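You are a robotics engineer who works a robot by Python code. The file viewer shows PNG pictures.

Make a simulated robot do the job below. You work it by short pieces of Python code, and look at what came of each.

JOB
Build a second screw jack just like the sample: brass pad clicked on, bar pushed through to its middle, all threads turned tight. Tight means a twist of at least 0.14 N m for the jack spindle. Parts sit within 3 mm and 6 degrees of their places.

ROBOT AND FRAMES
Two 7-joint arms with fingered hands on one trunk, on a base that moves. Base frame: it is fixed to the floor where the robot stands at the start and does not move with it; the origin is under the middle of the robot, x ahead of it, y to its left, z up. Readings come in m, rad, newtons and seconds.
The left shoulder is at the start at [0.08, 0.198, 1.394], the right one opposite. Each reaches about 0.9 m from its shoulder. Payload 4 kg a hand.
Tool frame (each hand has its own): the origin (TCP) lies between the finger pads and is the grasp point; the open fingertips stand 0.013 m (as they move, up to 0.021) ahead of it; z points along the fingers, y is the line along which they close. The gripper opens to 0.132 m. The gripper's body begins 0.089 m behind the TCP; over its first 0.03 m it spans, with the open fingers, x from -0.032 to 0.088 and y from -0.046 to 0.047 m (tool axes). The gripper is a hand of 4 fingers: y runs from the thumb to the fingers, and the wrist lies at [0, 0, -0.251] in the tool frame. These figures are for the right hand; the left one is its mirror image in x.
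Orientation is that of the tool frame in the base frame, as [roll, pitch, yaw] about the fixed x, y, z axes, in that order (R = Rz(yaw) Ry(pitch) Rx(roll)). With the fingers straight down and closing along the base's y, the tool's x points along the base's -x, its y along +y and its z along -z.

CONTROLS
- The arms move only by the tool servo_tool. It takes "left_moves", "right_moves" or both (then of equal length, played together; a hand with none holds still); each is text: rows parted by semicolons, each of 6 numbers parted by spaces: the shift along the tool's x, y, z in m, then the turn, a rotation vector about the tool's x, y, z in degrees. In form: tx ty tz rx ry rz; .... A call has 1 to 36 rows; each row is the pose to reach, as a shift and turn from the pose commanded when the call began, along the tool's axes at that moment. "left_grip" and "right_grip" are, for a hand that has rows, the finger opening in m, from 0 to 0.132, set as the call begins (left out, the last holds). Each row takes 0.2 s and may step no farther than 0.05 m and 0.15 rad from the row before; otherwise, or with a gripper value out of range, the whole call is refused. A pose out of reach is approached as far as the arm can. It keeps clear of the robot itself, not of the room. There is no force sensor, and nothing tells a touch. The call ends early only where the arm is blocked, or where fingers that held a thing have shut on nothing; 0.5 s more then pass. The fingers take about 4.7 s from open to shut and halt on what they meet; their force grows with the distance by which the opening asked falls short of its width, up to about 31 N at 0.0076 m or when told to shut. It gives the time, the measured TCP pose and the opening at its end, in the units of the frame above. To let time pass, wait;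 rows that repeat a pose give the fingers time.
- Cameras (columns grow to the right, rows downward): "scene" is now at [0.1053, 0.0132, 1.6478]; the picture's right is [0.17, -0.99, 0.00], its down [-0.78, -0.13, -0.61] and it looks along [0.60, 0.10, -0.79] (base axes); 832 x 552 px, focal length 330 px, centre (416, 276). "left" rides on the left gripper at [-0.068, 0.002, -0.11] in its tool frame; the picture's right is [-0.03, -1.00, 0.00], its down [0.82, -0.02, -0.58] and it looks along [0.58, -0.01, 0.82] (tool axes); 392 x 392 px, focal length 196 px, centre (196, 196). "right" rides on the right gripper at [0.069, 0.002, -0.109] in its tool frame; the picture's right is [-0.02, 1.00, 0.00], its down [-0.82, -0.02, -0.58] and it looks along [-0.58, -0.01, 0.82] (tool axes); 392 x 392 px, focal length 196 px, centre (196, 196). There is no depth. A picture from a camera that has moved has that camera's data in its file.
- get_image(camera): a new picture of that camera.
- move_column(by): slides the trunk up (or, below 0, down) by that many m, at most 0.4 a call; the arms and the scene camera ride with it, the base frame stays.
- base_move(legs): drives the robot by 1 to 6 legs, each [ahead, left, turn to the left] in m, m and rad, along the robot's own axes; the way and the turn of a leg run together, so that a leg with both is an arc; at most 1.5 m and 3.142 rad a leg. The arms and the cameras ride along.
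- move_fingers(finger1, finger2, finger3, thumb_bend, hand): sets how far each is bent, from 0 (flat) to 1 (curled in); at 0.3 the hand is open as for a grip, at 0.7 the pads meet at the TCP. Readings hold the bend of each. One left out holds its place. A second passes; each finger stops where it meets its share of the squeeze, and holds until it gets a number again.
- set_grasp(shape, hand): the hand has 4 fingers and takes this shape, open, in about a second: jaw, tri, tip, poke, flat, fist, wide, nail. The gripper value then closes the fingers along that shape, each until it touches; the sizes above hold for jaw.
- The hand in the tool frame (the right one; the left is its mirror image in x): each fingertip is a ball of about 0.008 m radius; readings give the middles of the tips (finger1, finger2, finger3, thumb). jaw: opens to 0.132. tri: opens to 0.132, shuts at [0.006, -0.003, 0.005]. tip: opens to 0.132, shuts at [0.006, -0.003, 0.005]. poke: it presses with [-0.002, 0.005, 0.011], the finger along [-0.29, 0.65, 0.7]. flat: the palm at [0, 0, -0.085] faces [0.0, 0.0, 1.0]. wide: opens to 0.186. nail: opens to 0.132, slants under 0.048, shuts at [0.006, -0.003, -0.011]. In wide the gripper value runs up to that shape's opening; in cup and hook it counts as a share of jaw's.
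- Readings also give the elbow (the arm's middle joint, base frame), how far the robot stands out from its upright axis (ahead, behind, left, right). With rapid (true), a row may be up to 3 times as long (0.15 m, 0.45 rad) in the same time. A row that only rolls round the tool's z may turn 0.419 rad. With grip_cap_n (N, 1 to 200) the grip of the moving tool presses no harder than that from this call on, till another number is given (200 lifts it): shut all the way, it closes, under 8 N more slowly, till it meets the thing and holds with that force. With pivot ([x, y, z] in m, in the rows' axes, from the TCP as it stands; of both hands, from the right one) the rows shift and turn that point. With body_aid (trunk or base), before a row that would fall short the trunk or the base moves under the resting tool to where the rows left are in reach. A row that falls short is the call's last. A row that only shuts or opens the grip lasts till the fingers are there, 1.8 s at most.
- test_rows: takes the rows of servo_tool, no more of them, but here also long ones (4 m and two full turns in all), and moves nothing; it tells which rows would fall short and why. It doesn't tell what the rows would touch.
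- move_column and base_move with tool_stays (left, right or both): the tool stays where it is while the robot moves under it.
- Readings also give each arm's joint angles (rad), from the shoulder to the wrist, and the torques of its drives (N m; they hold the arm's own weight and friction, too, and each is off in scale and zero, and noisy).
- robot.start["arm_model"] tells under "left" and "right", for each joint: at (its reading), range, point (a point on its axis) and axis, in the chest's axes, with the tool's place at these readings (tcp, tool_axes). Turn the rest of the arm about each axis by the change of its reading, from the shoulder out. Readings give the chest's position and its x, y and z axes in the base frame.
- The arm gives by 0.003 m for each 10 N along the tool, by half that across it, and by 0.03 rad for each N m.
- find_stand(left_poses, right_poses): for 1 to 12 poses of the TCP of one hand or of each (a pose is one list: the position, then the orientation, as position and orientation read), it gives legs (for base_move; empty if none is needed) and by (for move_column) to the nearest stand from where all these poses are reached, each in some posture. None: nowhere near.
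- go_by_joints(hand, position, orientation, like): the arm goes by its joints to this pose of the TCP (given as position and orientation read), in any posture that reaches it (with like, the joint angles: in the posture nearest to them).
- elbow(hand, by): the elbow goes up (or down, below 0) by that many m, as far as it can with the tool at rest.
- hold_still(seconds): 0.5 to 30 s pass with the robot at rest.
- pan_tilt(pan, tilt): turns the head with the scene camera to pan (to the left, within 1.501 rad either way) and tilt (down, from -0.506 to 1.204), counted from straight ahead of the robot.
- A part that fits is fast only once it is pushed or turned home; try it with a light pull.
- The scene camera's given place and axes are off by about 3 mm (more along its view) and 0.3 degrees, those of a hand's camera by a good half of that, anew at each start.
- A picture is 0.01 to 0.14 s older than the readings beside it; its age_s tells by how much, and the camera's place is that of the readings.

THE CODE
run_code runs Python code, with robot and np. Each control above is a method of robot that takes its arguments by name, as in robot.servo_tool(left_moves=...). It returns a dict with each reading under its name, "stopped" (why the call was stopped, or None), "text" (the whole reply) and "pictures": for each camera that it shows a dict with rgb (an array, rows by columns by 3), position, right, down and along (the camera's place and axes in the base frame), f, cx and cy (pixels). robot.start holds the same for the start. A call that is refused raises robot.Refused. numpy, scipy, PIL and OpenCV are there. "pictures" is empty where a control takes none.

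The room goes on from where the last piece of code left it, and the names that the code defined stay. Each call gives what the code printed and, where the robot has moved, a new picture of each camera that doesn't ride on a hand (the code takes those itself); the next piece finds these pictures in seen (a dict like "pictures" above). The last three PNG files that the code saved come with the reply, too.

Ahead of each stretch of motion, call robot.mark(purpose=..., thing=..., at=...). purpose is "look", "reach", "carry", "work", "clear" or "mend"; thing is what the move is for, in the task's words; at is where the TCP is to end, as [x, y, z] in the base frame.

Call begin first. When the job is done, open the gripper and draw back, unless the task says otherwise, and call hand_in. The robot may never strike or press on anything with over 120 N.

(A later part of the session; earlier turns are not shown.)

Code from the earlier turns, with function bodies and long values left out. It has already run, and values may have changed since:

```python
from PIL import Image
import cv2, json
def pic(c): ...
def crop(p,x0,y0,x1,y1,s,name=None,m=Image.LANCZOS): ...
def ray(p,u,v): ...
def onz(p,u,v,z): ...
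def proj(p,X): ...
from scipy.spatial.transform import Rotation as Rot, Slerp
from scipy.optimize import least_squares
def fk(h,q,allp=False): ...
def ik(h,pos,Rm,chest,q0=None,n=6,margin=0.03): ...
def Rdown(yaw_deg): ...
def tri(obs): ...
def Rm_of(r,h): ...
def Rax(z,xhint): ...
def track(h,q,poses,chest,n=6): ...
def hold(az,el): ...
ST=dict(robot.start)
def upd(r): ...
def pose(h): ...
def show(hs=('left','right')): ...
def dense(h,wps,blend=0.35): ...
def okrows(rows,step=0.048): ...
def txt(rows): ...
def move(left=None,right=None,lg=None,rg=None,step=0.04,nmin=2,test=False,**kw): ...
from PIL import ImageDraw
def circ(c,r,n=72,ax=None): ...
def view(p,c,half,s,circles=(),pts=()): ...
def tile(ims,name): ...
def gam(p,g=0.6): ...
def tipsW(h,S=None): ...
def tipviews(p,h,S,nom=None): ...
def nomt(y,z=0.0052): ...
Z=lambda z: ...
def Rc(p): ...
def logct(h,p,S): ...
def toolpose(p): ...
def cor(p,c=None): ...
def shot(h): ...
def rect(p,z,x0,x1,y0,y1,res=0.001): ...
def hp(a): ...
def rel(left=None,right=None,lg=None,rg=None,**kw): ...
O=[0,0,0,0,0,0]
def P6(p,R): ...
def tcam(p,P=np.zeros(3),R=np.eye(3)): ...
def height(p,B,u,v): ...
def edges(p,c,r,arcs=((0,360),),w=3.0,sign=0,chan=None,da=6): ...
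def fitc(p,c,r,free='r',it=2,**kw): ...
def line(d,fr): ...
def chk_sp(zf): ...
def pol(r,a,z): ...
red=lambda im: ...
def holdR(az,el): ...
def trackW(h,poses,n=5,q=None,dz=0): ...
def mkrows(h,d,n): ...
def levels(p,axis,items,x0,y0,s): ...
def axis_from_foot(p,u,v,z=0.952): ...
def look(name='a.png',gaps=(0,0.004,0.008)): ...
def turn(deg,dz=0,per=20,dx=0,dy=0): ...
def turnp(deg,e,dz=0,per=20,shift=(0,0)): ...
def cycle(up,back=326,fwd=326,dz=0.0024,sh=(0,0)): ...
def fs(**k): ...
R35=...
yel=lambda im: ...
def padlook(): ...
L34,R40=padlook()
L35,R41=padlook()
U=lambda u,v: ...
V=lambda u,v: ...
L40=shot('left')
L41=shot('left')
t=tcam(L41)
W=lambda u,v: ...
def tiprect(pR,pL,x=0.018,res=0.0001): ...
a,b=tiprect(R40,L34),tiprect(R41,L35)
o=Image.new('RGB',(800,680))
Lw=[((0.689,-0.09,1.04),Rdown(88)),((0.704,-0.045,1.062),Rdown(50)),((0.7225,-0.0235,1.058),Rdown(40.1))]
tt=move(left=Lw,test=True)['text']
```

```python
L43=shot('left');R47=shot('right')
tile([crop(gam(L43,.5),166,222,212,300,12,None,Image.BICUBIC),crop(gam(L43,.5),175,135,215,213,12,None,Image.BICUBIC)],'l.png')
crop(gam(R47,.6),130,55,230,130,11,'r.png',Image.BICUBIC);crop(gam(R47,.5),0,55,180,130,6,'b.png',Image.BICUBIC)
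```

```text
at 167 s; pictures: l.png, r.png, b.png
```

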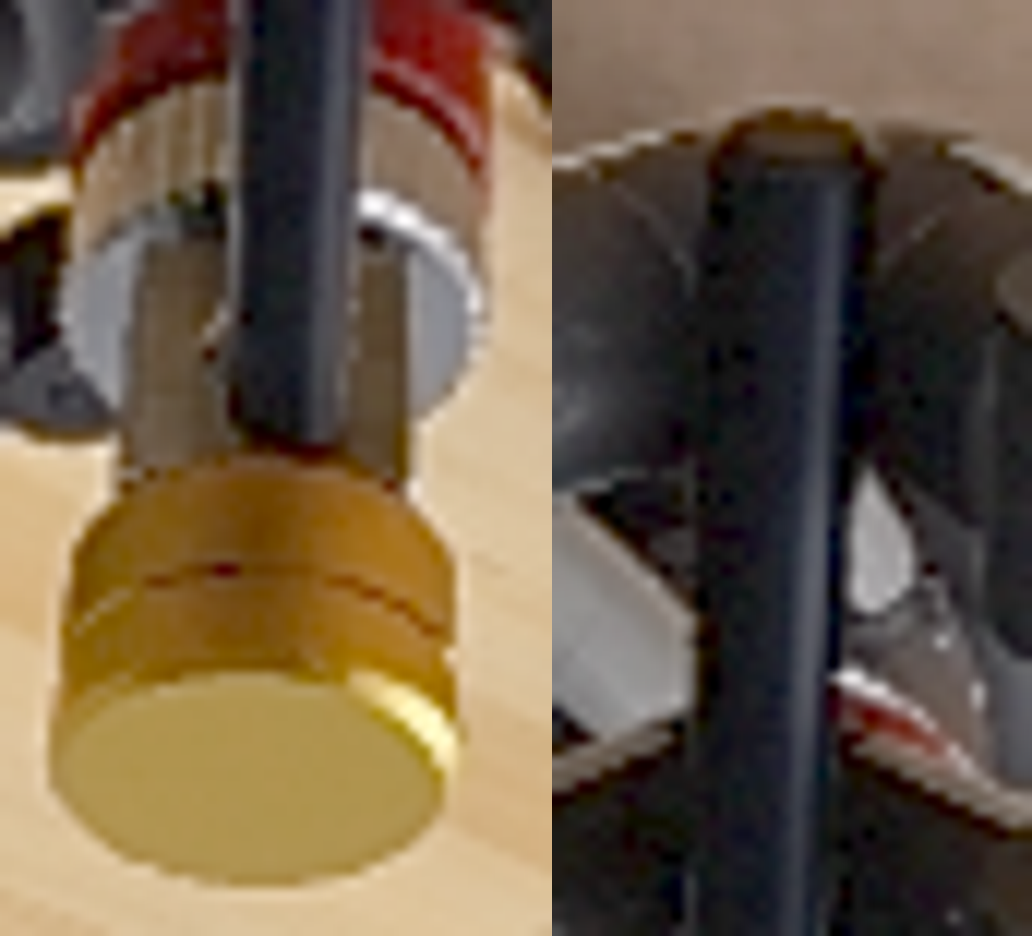

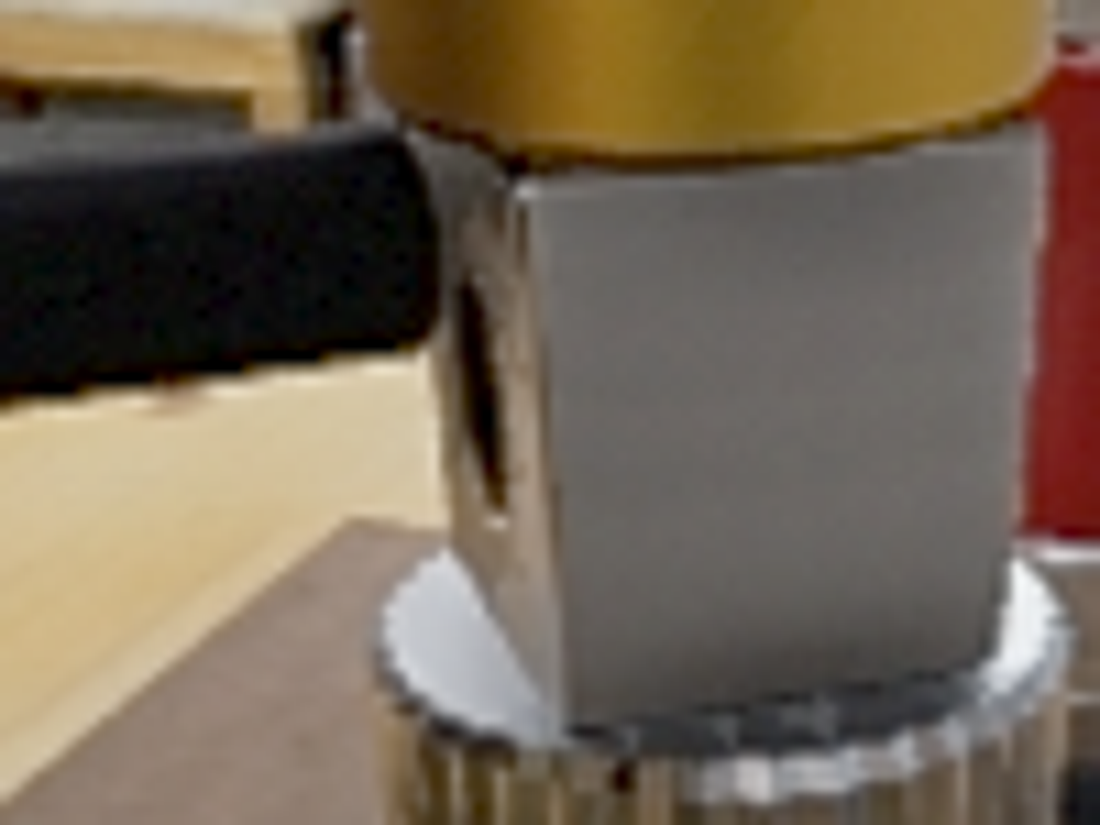

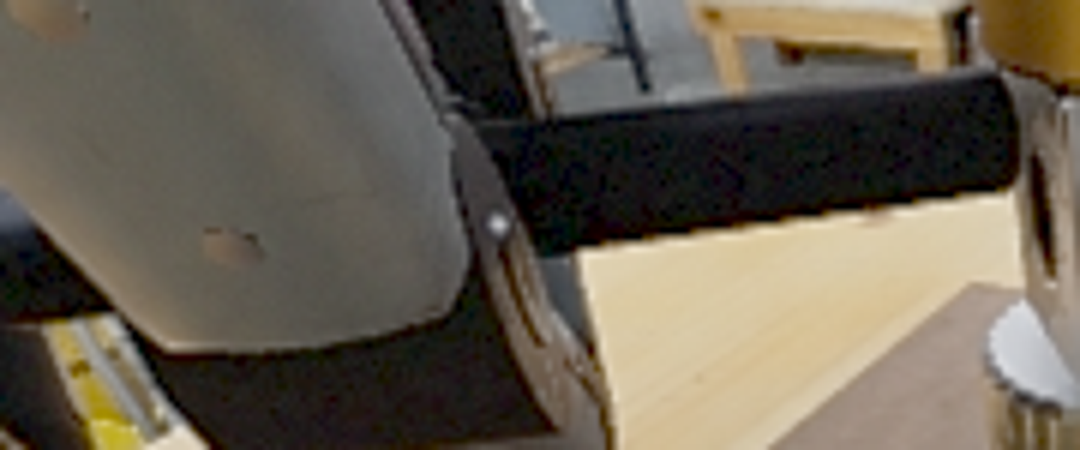

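```python
qR=tcam(R47,*toolpose(R35))
RP=lambda u,v:np.array([130+u/11,55+v/11])
# head corners (along hole a, left l, up): near side is l=-1
obs=[((-1,-1,1),RP(526,183)),((1,-1,1),RP(1046,120)),((-1,-1,-1),RP(563,735)),((1,-1,-1),RP(992,660)),((-1,1,-1),RP(449,545))]
def hres(x):
    R=Rot.from_euler('z',x[3]).as_matrix()
    return np.concatenate([proj(qR,x[:3]+R@(np.array(c)*[0.0098,0.0098,x[4]]))-uv for c,uv in obs])
s=least_squares(hres,[0.777,0.02,1.06,0.67,0.01],x_scale=[1e-3]*3+[.1,1e-3]);HC=s.x[:3];HA=s.x[3];print(s.x,np.degrees(HA),s.fun.round(1))
HR=Rot.from_euler('z',HA).as_matrix()
def inhead(p): return dict(p,position=HR.T@(p['position']-HC),right=HR.T@p['right'],down=HR.T@p['down'],along=HR.T@p['along'])
def onax(p,uv,ax,val):
    o,d=ray(p,*uv);return o+d*(val-o[ax])/d[ax]
qh=inhead(qR)
print('hole top/bottom',onax(qh,RP(470,262),0,-0.0098),onax(qh,RP(495,527),0,-0.0098),onax(qh,RP(470,262),1,0),onax(qh,RP(495,527),1,0))
def mid(p,a,b):
    d1,d2=ray(p,*a)[1],ray(p,*b)[1];d=d1+d2;return proj(p,p['position']+d),np.arccos(d1@d2)
t=tcam(L43);LP=lambda u,v:np.array([166+u/12,222+v/12])
for zb in (-0.006,-0.008):
    print('bar',onz(t,*LP(287,405),zb),onz(t,*LP(300,100),zb),onz(t,175+(792-552)/12,135+140/12,zb))
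a,b=onz(t,*LP(140,245),0.008),onz(t,*LP(407,253),0.008);print('head bottom edge',a,b,(a+b)/2,np.linalg.norm(a-b))
a,b=onax(t,LP(122,420),0,a[0]),onax(t,LP(410,428),0,a[0]);print('head mid',(a+b)/2,np.linalg.norm(a-b))
BP=lambda u,v:np.array([u/6,55+v/6])
for lat in (0,0.0013):
  for a,b in [(BP(950,72),BP(965,197)),(BP(610,112),BP(630,243))]:
    uv,ang=mid(qh,a,b);X=onax(qh,uv,1,lat);print(lat,X,'dia',ang*np.linalg.norm(X-qh['position']))
  print('   low edge far left',onax(qh,BP(30,321),1,lat),'low edge',onax(qh,BP(630,243),1,lat),onax(qh,BP(965,197),1,lat))
```

```text
[0.7775 0.02   1.0596 0.7043 0.0098] 40.352304678614864 [-0.4 -0.1 -0.5  0.1  0.1 -0.3  0.9 -0.4  0.2  0.8]
hole top/bottom [-0.0098 -0.0004  0.005 ] [-0.0098 -0.0004 -0.005 ] [-0.0097  0.      0.0049] [-0.0097  0.     -0.0052]
bar [ 0.0633  0.0024 -0.006 ] [ 0.0344  0.0019 -0.006 ] [-0.0291  0.0005 -0.006 ]
bar [ 0.0607  0.0024 -0.008 ] [ 0.0323  0.0019 -0.008 ] [-0.0298  0.0005 -0.008 ]
head bottom edge [0.0635 0.0135 0.008 ] [ 0.0638 -0.0059  0.008 ] [0.0636 0.0038 0.008 ] 0.019424163171687336
head mid [ 0.0635  0.0038 -0.0074] 0.01940069452432266
0 [-0.0153  0.      0.0059] dia 0.007525498247149695
0 [-0.038   0.      0.0058] dia 0.007564181709307072
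   low edge far left [-0.0745  0.      0.002 ] low edge [-0.0388  0.      0.0019] [-0.0154  0.      0.002 ]
0.0013 [-0.0151  0.0013  0.0056] dia 0.0076301884013639035
0.0013 [-0.0382  0.0013  0.0055] dia 0.007669410004317516
   low edge far left [-0.0751  0.0013  0.0016] low edge [-0.0389  0.0013  0.0015] [-0.0152  0.0013  0.0016]
at 167 s; pictures: none, as the robot has not moved
```

```python
print('nail',onax(qh,(350/4.5,648/4.5),1,-0.008))
rows=[[0.0005,0.0005,0.002,0,0,0],[0.001,0.0011,0.0045,0,0,0],[0.0013,0.0014,0.0057,0,0,0],[0.002,0.0014,0.0057,0,0,0],[0.005,0.0014,0.0057,0,0,0],[0.009,0.0014,0.0057,0,0,0]]
tt=robot.test_rows(left_moves=txt(rows+[[0.02,0.0014,0.0057,0,0,0],[0.03,0.0014,0.0057,0,0,0]]))['text'];print(tt)
def barlook():
    l=shot('left');p=shot('right');print(toolpose(l)[0],toolpose(p)[0])
    tile([crop(gam(l,.55),156,105,236,305,4,None,Image.BICUBIC),crop(gam(p,.7),40,0,340,200,3.5,None,Image.BICUBIC)],'a.png');return l,p
if tt.startswith('every'):
    robot.mark(purpose='work',thing='bar: push into the cross hole',at=[0.746,-0.004,1.052])
    rel(left=rows);L44,R48=barlook()
```

```text
nail [-0.0548 -0.008  -0.0127]
every row is in reach
left fingertips at the last pose, as now bent (base frame): [[0.735, -0.02, 1.047], [0.762, 0.004, 1.047], [0.759, 0.007, 1.048], [0.728, -0.013, 1.047]]
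t 169.0 stopped None chest [0.3013, -0.1522, 1.3869]
left [0.7302, -0.02, 1.0525] [179.9   0.   40.2] w 0.0001 q [-0.45, -0.311, 1.553, 0.775, 1.991, 2.704, 1.307] 
   tq [-0.31, 9.92, 12.07, 5.66, 0.01, -0.08, -0.14] el [0.4413, 0.0338, 1.2073] 
   tips [[-0.0183, 0.0032, 0.0058], [0.0181, 0.0073, 0.006], [0.0178, -0.0037, 0.0046], [-0.0184, -0.005, 0.0048]] [0.72, 0.7, 0.72, 0.7]
[ 0.7289 -0.0204  1.0522] [0.7782 0.019  1.006 ]
at 169 s; pictures: scene, a.png
```

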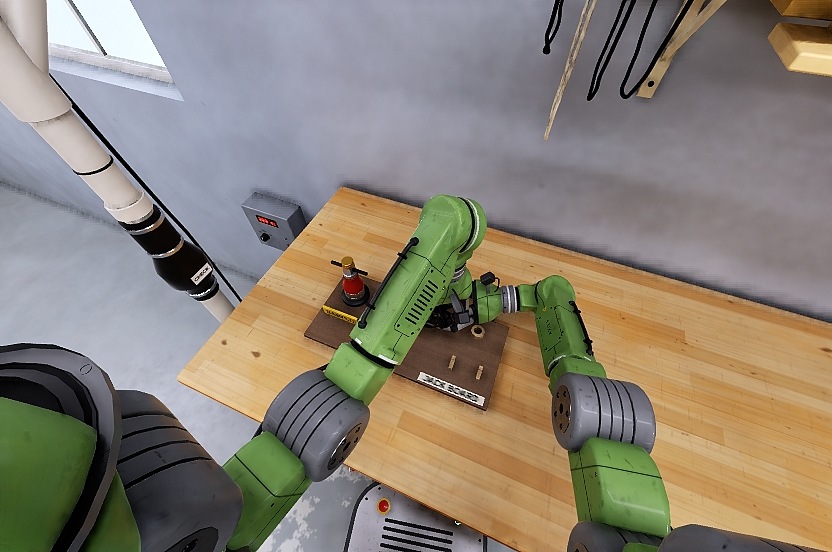

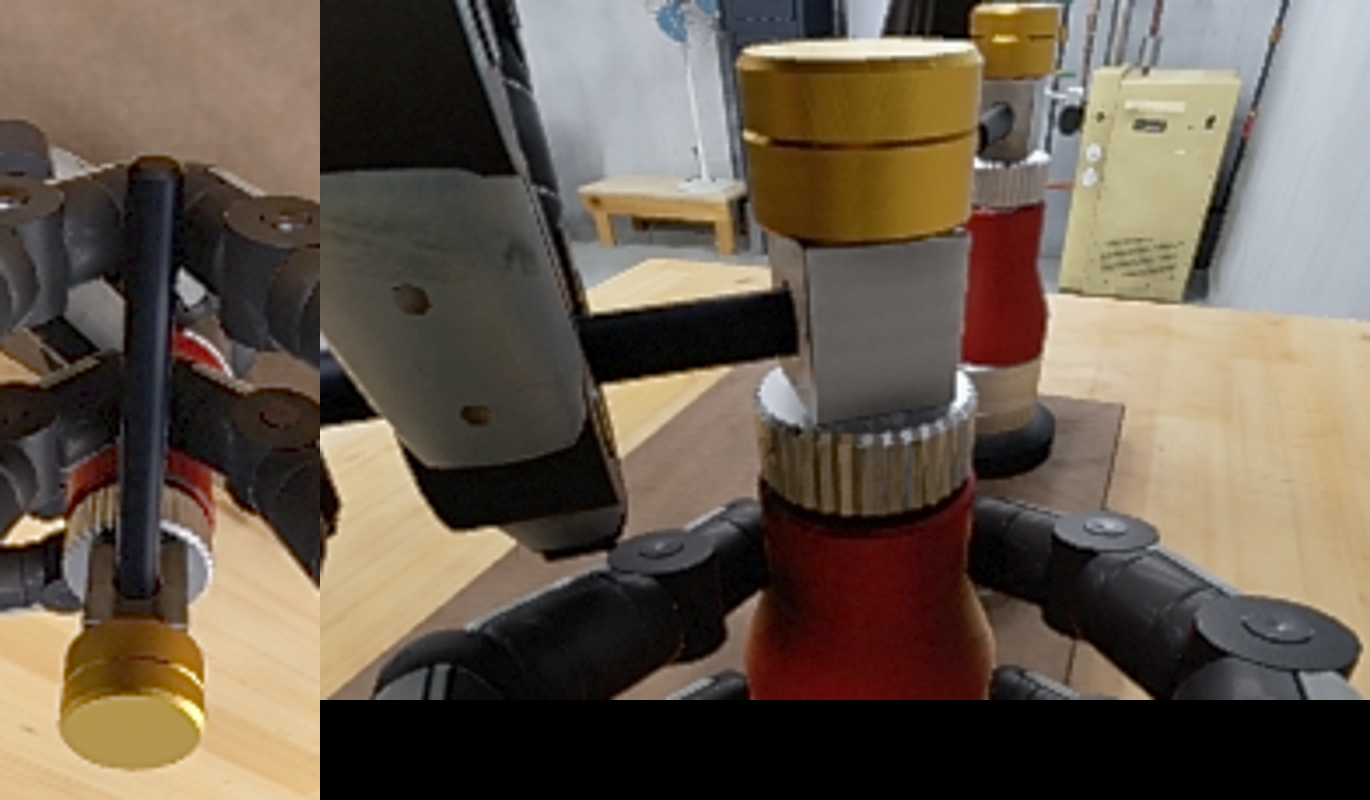

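```python
rel(left=[[x,0,0,0,0,0] for x in (0.004,0.009,0.014,0.018,0.0195)]);L45,R49=barlook()
```

```text
t 170.5 stopped None chest [0.3014, -0.1522, 1.3869]
left [0.7444, -0.0054, 1.0526] [179.9   0.1  40.3] w 0.0001 q [-0.414, -0.236, 1.511, 0.735, 2.004, 2.69, 1.285] 
   tq [-0.5, 10.53, 12.21, 5.82, 0.01, -0.19, -0.08] el [0.4519, 0.0387, 1.2075] 
   tips [[-0.0179, 0.0054, 0.0052], [0.0181, 0.0073, 0.006], [0.0178, -0.0037, 0.0046], [-0.0191, -0.0062, 0.0061]] [0.71, 0.7, 0.72, 0.7]
[ 0.745  -0.0087  1.0528] [0.7782 0.019  1.006 ]
at 171 s; pictures: scene, a.png
```

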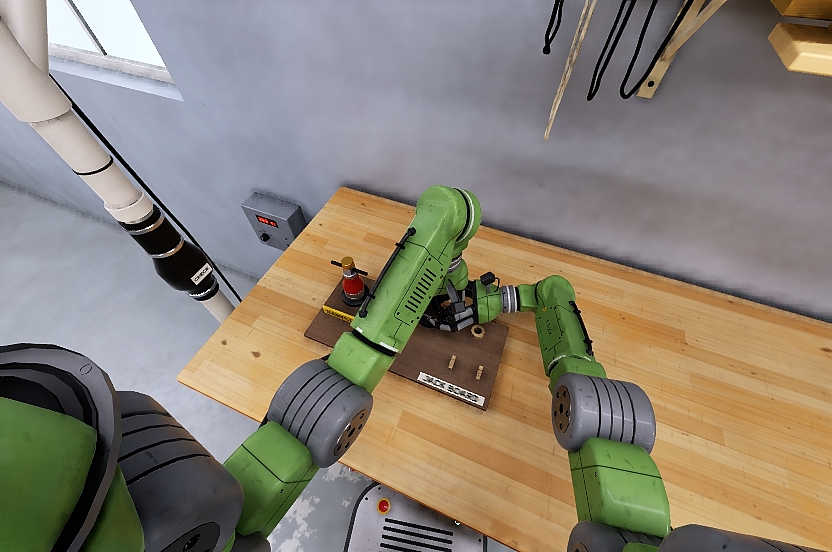

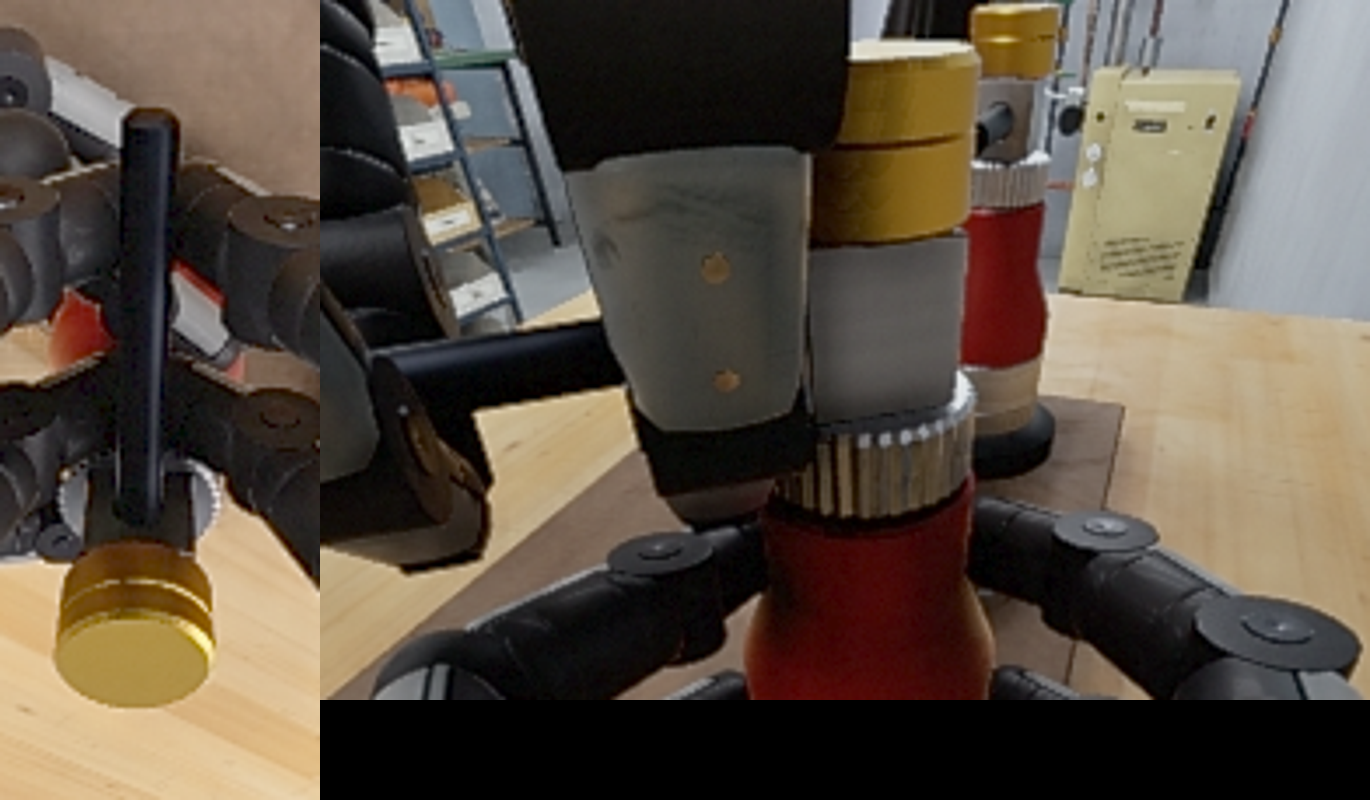

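```python
robot.mark(purpose='reach',thing='end of the bar',at=[0.719,-0.029,1.06])
rel(left=[O,O,O,[-0.006,0,-0.001,0,0,0],[-0.018,0,-0.004,0,0,0],[-0.029,0,-0.006,0,0,0],[-0.034,0,-0.007,0,0,0]],lg=0.03)
L46,R50=barlook();crop(gam(R50,.5),0,55,180,130,6,'b.png',Image.BICUBIC)
```

```text
t 172.9 stopped None chest [0.301, -0.1522, 1.3869]
left [0.7176, -0.0277, 1.0582] [179.9   0.   40.3] w 0.031 q [-0.478, -0.36, 1.604, 0.787, 1.955, 2.744, 1.302] 
   tq [-0.54, 10.44, 12.23, 5.06, -0.01, 0.03, -0.15] el [0.433, 0.0329, 1.2087] 
   tips [[-0.0176, 0.0227, 0.0046], [0.018, 0.0238, 0.0049], [0.0183, -0.0225, 0.0048], [-0.0184, -0.0233, 0.005]] [0.61, 0.61, 0.61, 0.6]
[ 0.7177 -0.0298  1.059 ] [0.7781 0.0191 1.0059]
at 173 s; pictures: scene, a.png, b.png
```

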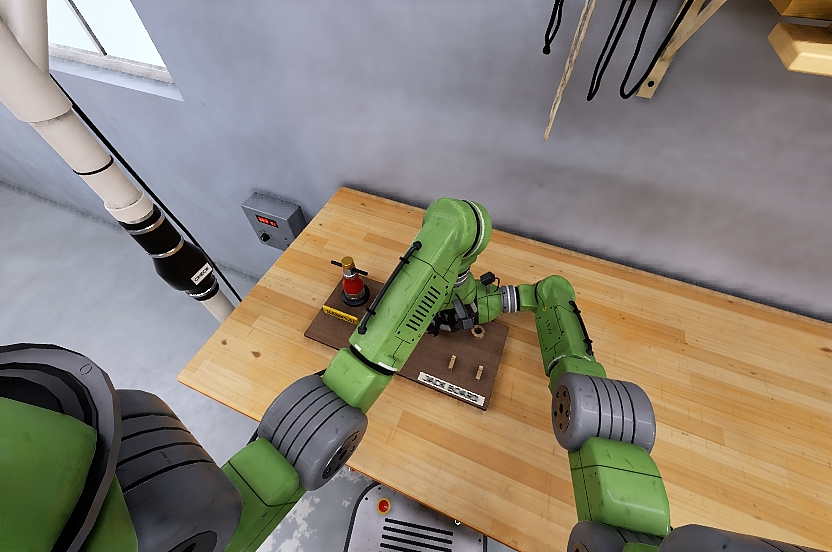

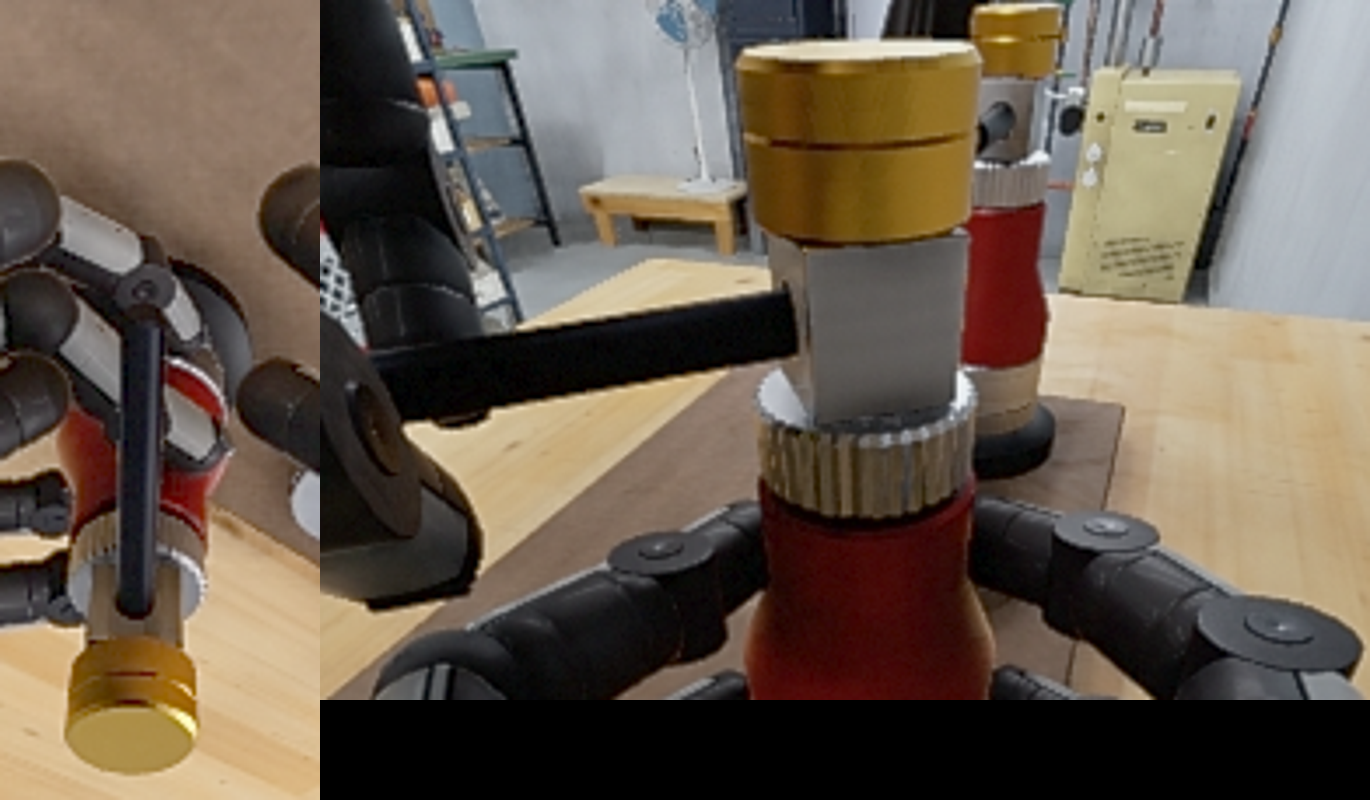

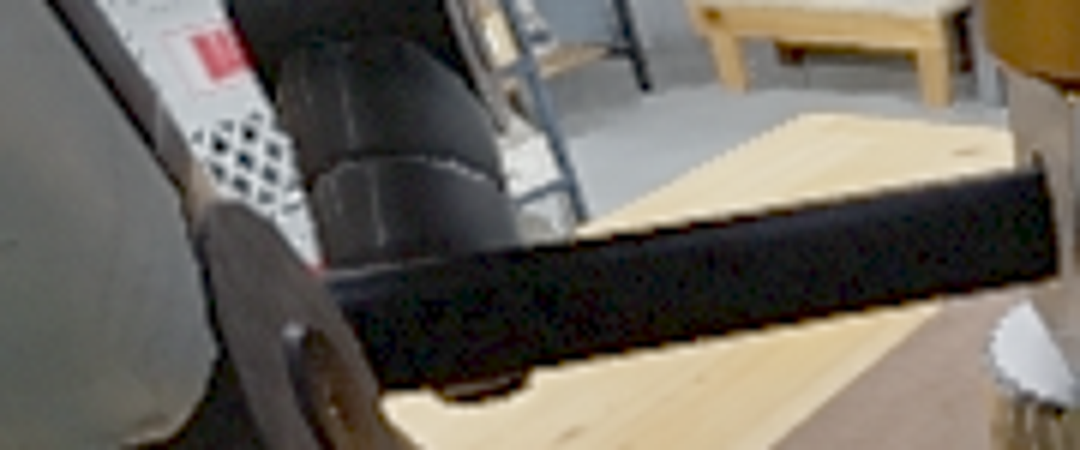

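```python
qh=inhead(tcam(R50,*toolpose(R35)))
for a,b in [(BP(940,181),BP(958,297)),(BP(610,231),BP(632,352))]:
    uv,ang=mid(qh,a,b);X=onax(qh,uv,1,0);print(X,'dia',ang*np.linalg.norm(X-qh['position']))
print('low',onax(qh,BP(400,391),1,0),'nails',onax(qh,(40+(400-320)/3.5,605/3.5),1,-0.0245),onax(qh,BP(470,402),1,0.027))
t=tcam(L46);crop(gam(L46,.45),166,165,220,275,9,'l.png',Image.BICUBIC)
for z in (0,0.002):print(z,'tail',onz(t,156+143/4,105+322/4,z),'at face',onz(t,156+135.5/4,105+600/4,z))
```

```text
[-0.017   0.     -0.0009] dia 0.007664102143094472
[-0.0404  0.     -0.0013] dia 0.0076807074152293086
low [-0.0567  0.     -0.0057] nails [-0.0594 -0.0245 -0.0144] [-0.0592  0.027  -0.018 ]
0 tail [-0.0004  0.0019  0.    ] at face [0.07   0.0026 0.    ]
0.002 tail [0.0008 0.002  0.002 ] at face [0.0726 0.0026 0.002 ]
at 173 s; pictures: l.png
```

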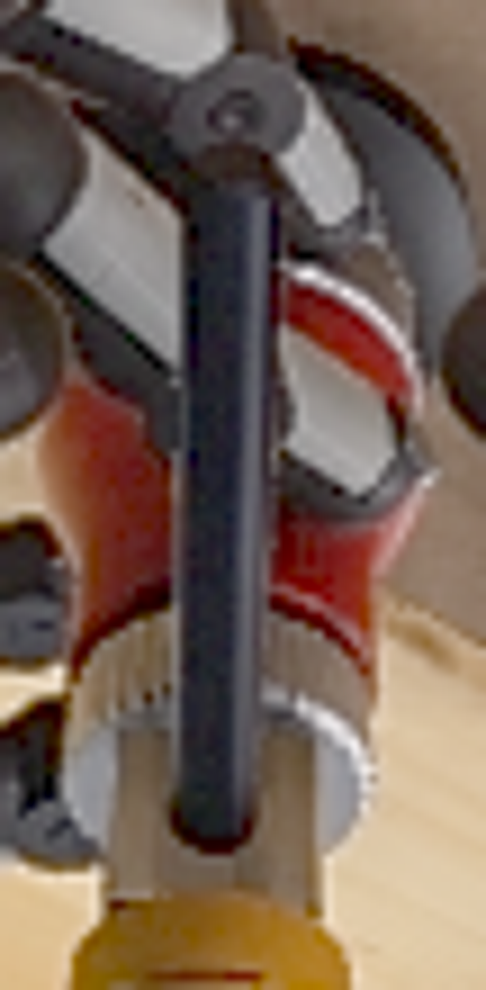

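```python
r=upd(robot.move_fingers(hand='left',finger1=0.72,thumb_bend=0.71));show('left')
robot.mark(purpose='work',thing='bar: push through to its middle',at=[0.751,-0.001,1.064])
yo=0.002-0.5*(ST['left_fingertips'][0][1]+ST['left_fingertips'][3][1]);print(yo)
rel(left=[[0.002,yo*.6,-0.003,0,0,0],[0.005,yo,-0.0048,0,0,0],[0.009,yo,-0.0048,0,0,0],[0.014,yo,-0.0049,0,0,0],[0.019,yo,-0.005,0,0,0]])
L47,R51=barlook()
```

```text
t 174.1 stopped None chest [0.3012, -0.1521, 1.3869]
left [0.718, -0.0275, 1.0581] [179.9   0.1  40.3] w 0.0 q [-0.478, -0.358, 1.604, 0.784, 1.955, 2.744, 1.3] 
   tq [-0.25, 9.75, 12.03, 5.33, 0.06, -0.04, -0.07] el [0.4335, 0.0337, 1.2089] 
   tips [[-0.0175, 0.0068, 0.0039], [0.018, 0.0238, 0.0049], [0.0183, -0.0225, 0.0048], [-0.019, -0.007, 0.0047]] [0.71, 0.61, 0.61, 0.7]
0.0021000000000000003
t 175.5 stopped None chest [0.3014, -0.1521, 1.3869]
left [0.7348, -0.0177, 1.063] [-180.     0.2   40.2] w 0.0 q [-0.447, -0.279, 1.581, 0.728, 1.958, 2.742, 1.271] 
   tq [-0.02, 9.99, 12.47, 5.41, -0.07, -0.26, -0.09] el [0.4462, 0.0354, 1.2128] 
   tips [[-0.0175, 0.0067, 0.0038], [0.018, 0.0238, 0.0049], [0.0183, -0.0225, 0.0048], [-0.019, -0.007, 0.0047]] [0.71, 0.61, 0.61, 0.7]
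[ 0.734  -0.0202  1.0638] [0.7782 0.0192 1.0058]
at 176 s; pictures: scene, a.png
```

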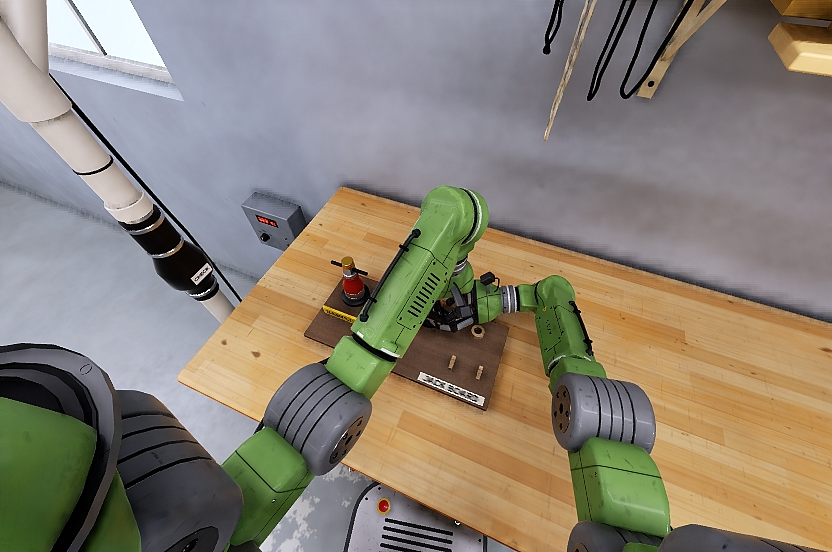

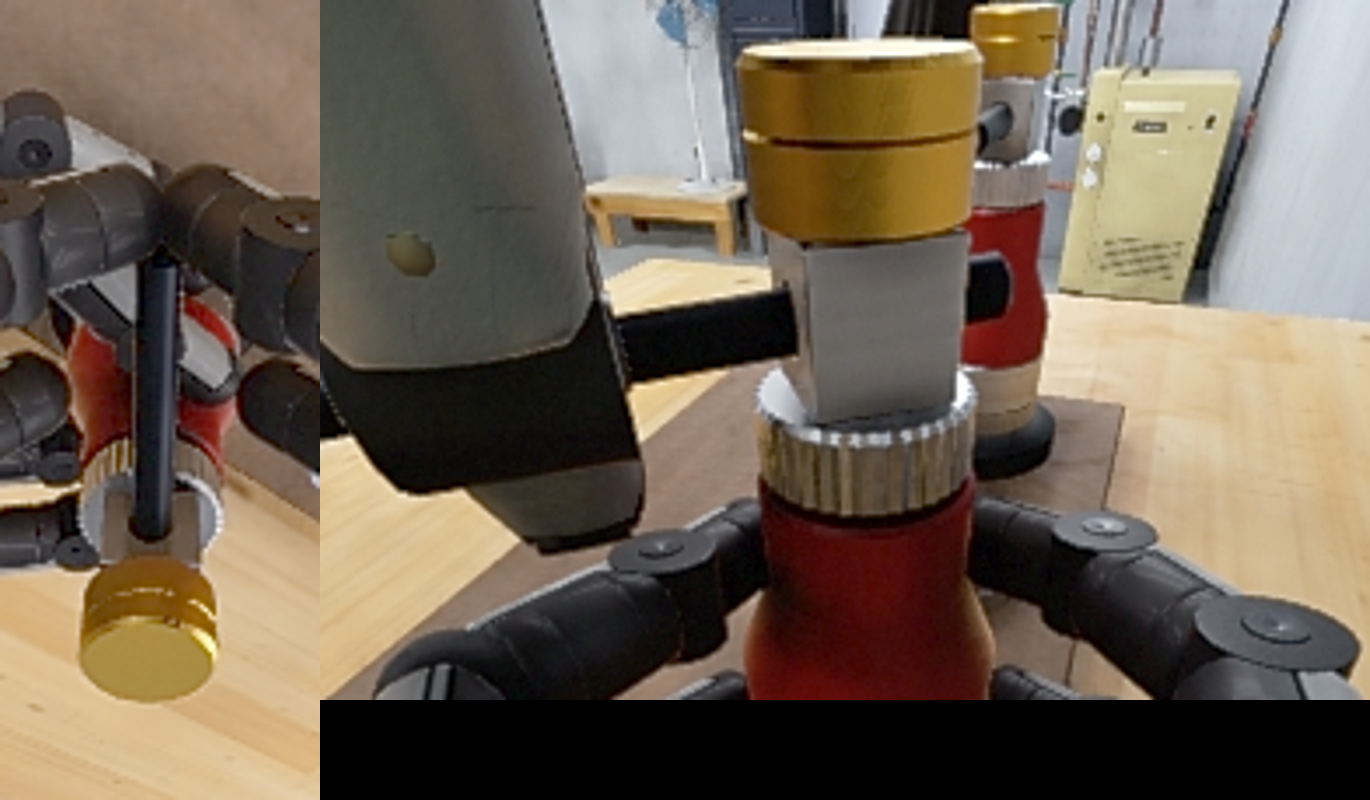

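```python
def barrect(p,res=0.0001,x0=-0.055,x1=0.055):
    qh=inhead(tcam(p,*toolpose(R35)));xs=np.arange(x0,x1,res);zs=np.arange(0.014,-0.014,-res);Zz,X=np.meshgrid(zs,xs,indexing='ij')
    uv=proj(qh,np.stack([X,0*X,Zz],-1)).astype(np.float32)-.5
    im=Image.fromarray(cv2.remap(gam(p,.6)['rgb'],uv[...,0],uv[...,1],cv2.INTER_CUBIC));d=ImageDraw.Draw(im)
    for x in range(-50,51,5):
        u=(x/1000-x0)/res;d.line([u,0,u,95],fill=(0,255,0));d.line([u,195,u,280],fill=(0,255,0));d.text((u+2,2),str(x),fill=(255,0,0))
    return im
tip=onax(inhead(tcam(R51,*toolpose(R35))),(237.1,81.5),1,-0.003);print(tip)
go=0.045-tip[0]-0.003;print(go)
rel(left=[[go*f,0,0,0,0,0] for f in (0.2,0.45,0.7,0.9,1)])
L48,R52=barlook();a,b=barrect(R51),barrect(R52);o=Image.new('RGB',(1100,560));o.paste(a,(0,0));o.paste(b,(0,280));o.save('b.png')
```

```text
[ 0.0201 -0.003   0.0011]
0.02190826859526045
t 177.0 stopped None chest [0.3016, -0.1521, 1.3869]
left [0.7519, -0.0024, 1.0628] [-180.     0.1   40.2] w 0.0 q [-0.405, -0.195, 1.525, 0.691, 1.976, 2.721, 1.248] 
   tq [-0.03, 10.67, 12.69, 5.8, 0.0, -0.08, -0.2] el [0.4594, 0.0392, 1.2162] 
   tips [[-0.0181, 0.0058, 0.0029], [0.018, 0.0238, 0.0049], [0.0183, -0.0225, 0.0048], [-0.0187, -0.0081, 0.0054]] [0.71, 0.61, 0.61, 0.7]
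[ 0.7508 -0.0044  1.0642] [0.7783 0.0192 1.0058]
at 177 s; pictures: scene, a.png, b.png
```

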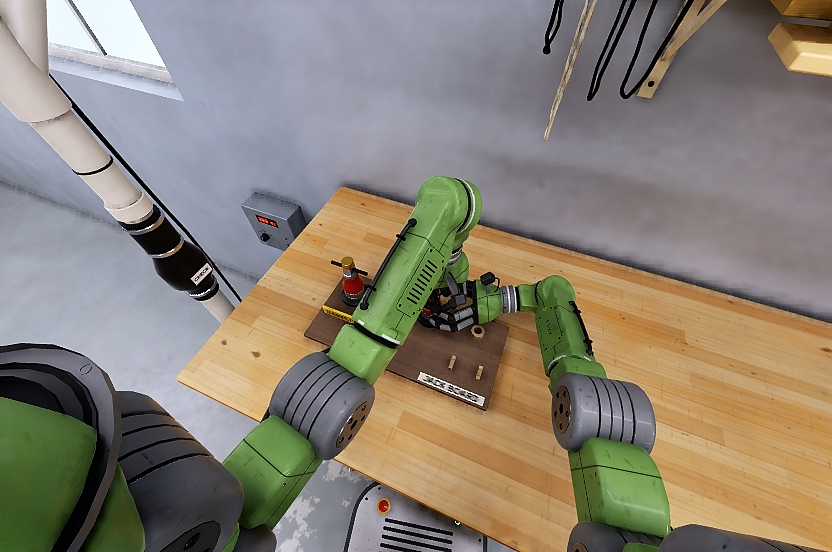

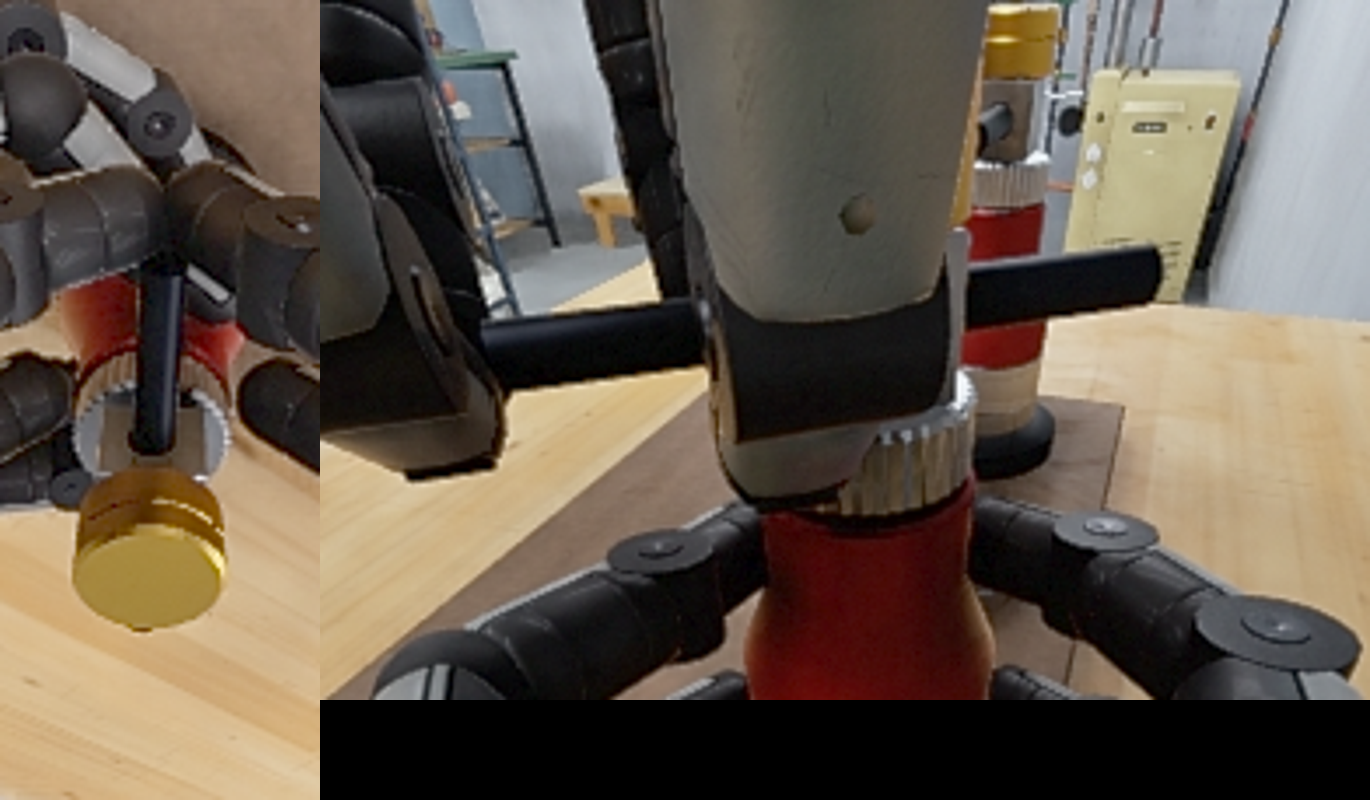

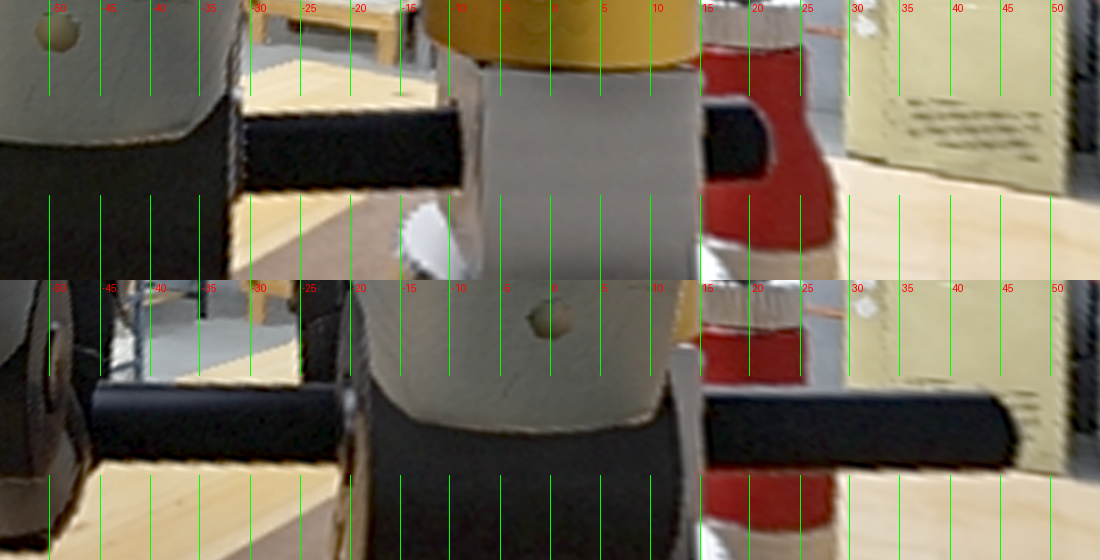

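```python
t=tcam(L48);zt=1.0637-1.0855
c,r_=fitc(t,onz(t,156+147/4,105+575/4,zt),0.0128,sign=-1,chan=lambda im:(im[...,0]+im[...,1])/2-im[...,2]*1.5,arcs=((-100,101),));print(c)
rel(left=[[0.0012,0.0003,0,0,0,0],[0.0012,0.0003,0,0,0,0]])
robot.mark(purpose='reach',thing='jack spindle collar',at=[0.777,0.019,1.053])
rel(left=[[-0.002,0,0,0,0,0],[-0.003,0,0,0,0,0],[-0.003,0,0,0,0,0]],lg=0.034)
L49,R53=barlook();barrect(R53).save('b.png')
```

```text
fit [ 37.28   0.04 -21.8 ] r 12.61 res 0.19
[ 0.0373  0.     -0.0218]
t 177.8 stopped None chest [0.3015, -0.1521, 1.3869]
left [0.7525, -0.002, 1.0642] [180.    0.1  40.2] w 0.0 q [-0.403, -0.19, 1.525, 0.686, 1.974, 2.723, 1.244] 
   tq [0.09, 11.26, 12.36, 5.35, -0.02, -0.06, -0.2] el [0.4588, 0.0378, 1.2181] 
   tips [[-0.0181, 0.0058, 0.0029], [0.018, 0.0238, 0.0049], [0.0183, -0.0225, 0.0048], [-0.0187, -0.0081, 0.0054]] [0.71, 0.61, 0.61, 0.7]
t 178.5 stopped None chest [0.3015, -0.1521, 1.3869]
left [0.7504, -0.0047, 1.0657] [180.    0.1  40. ] w 0.0333 q [-0.41, -0.204, 1.534, 0.693, 1.97, 2.726, 1.246] 
   tq [-0.52, 11.07, 12.37, 5.68, -0.06, 0.01, -0.11] el [0.4607, 0.0354, 1.2157] 
   tips [[-0.0176, 0.0242, 0.0054], [0.0175, 0.0247, 0.0056], [0.0187, -0.0257, 0.0053], [-0.0183, -0.0254, 0.0045]] [0.6, 0.6, 0.6, 0.6]
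[ 0.7502 -0.0065  1.0651] [0.7783 0.0192 1.0058]
at 179 s; pictures: scene, a.png, b.png
```

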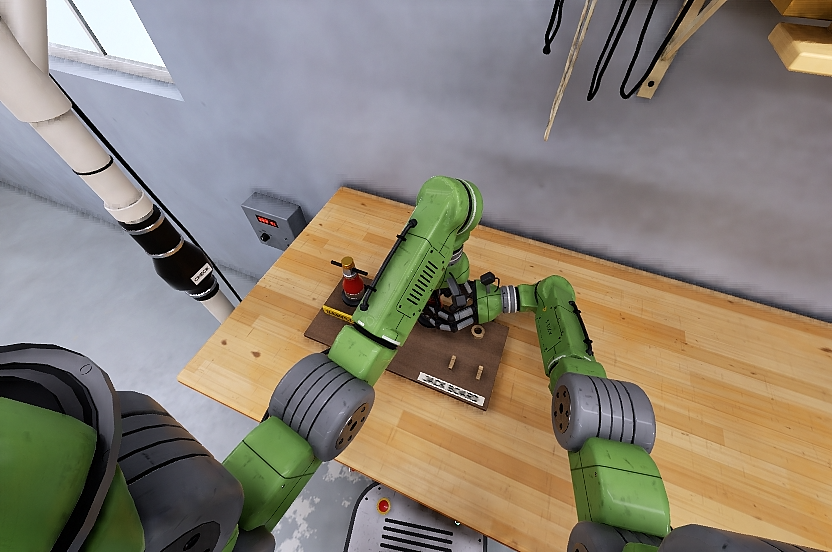

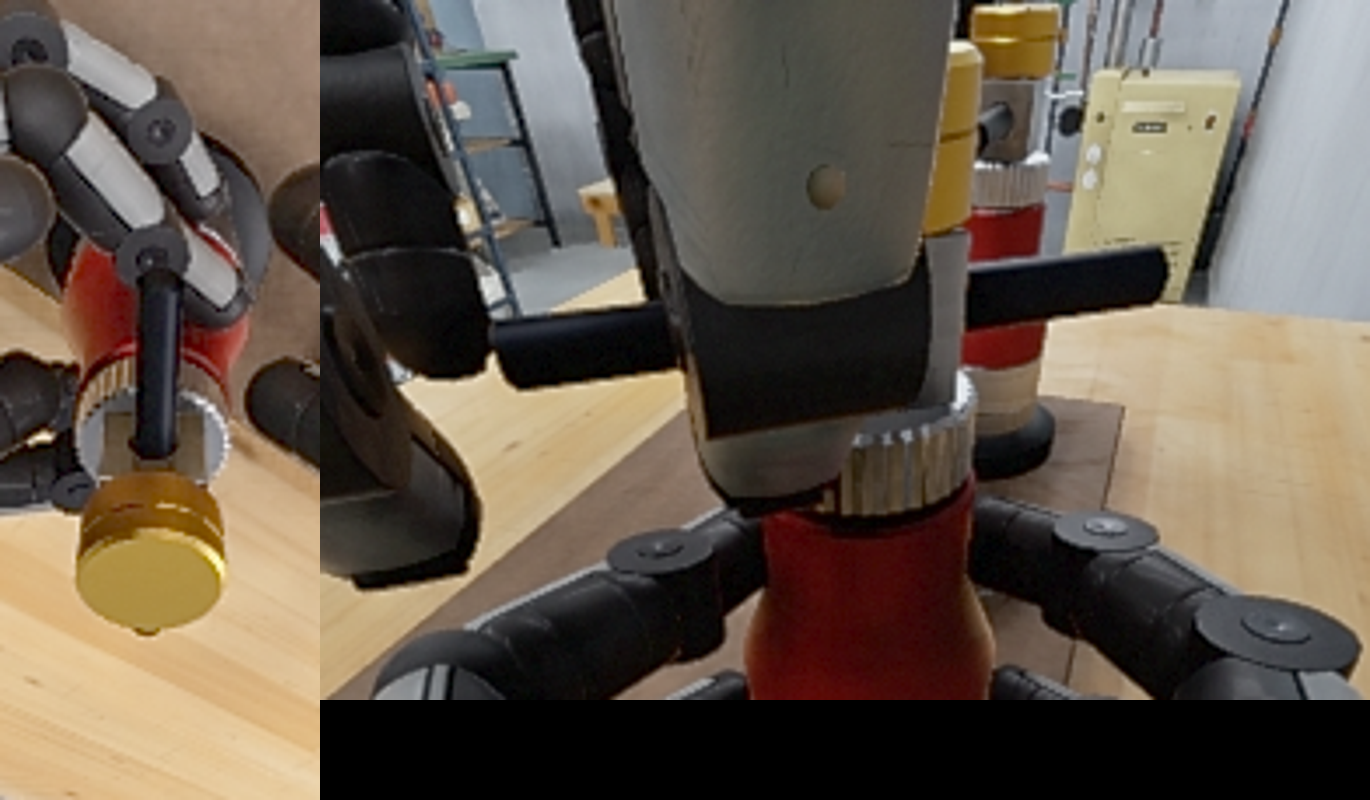

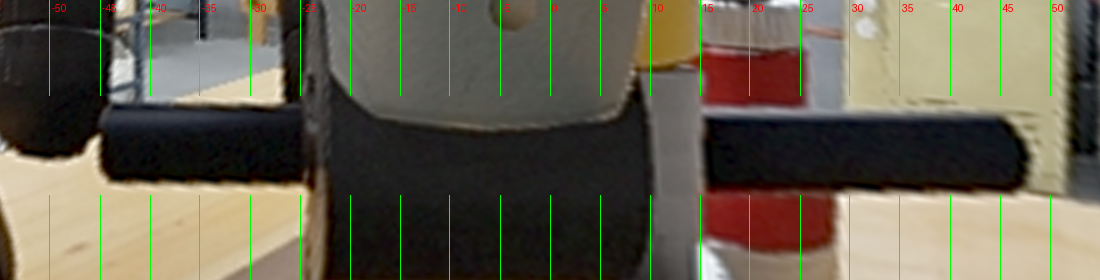

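```python
rel(left=[[0.006,0,0,0,0,0],[0.018,0.0002,0,0,0,0],[0.030,0.0004,0.001,0,0,0],[0.037,0.0005,0.005,0,0,0],[0.0396,0.0005,0.0095,0,0,0],[0.0396,0.0005,0.0115,0,0,0]])
L50,R54=barlook();t=tcam(L50)
c,r_=fitc(t,[0.0004,-0.0005,-0.033],0.0126,sign=-1,chan=lambda im:(im[...,0]+im[...,1])/2-im[...,2]*1.5,arcs=((-100,101),),free='z',w=5)
c2=fitc(t,[0,0,0.002],0.0155,sign=-1,arcs=((95,160),(200,265)))
view(gam(t,.7),(196,195),70,7,[(c,r_),c2]).save('b.png')
```

```text
t 180.0 stopped None chest [0.3016, -0.1535, 1.3889]
left [0.7814, 0.0216, 1.0531] [-180.     0.1   40.2] w 0.0336 q [-0.344, -0.066, 1.403, 0.639, 2.075, 2.604, 1.286] 
   tq [-0.56, 12.12, 12.57, 5.68, 0.07, -0.13, -0.03] el [0.4857, 0.0447, 1.2187] 
   tips [[-0.0183, 0.0246, 0.0066], [0.0175, 0.0247, 0.0056], [0.0187, -0.0257, 0.0053], [-0.0183, -0.0254, 0.0045]] [0.6, 0.6, 0.6, 0.6]
[0.7798 0.0192 1.0518] [0.7783 0.0192 1.0057]
fit [ -3.22   0.02 -34.74] r 12.60 res 0.07
fit [-0.17  0.24  2.  ] r 16.27 res 0.39
at 180 s; pictures: scene, a.png, b.png
```

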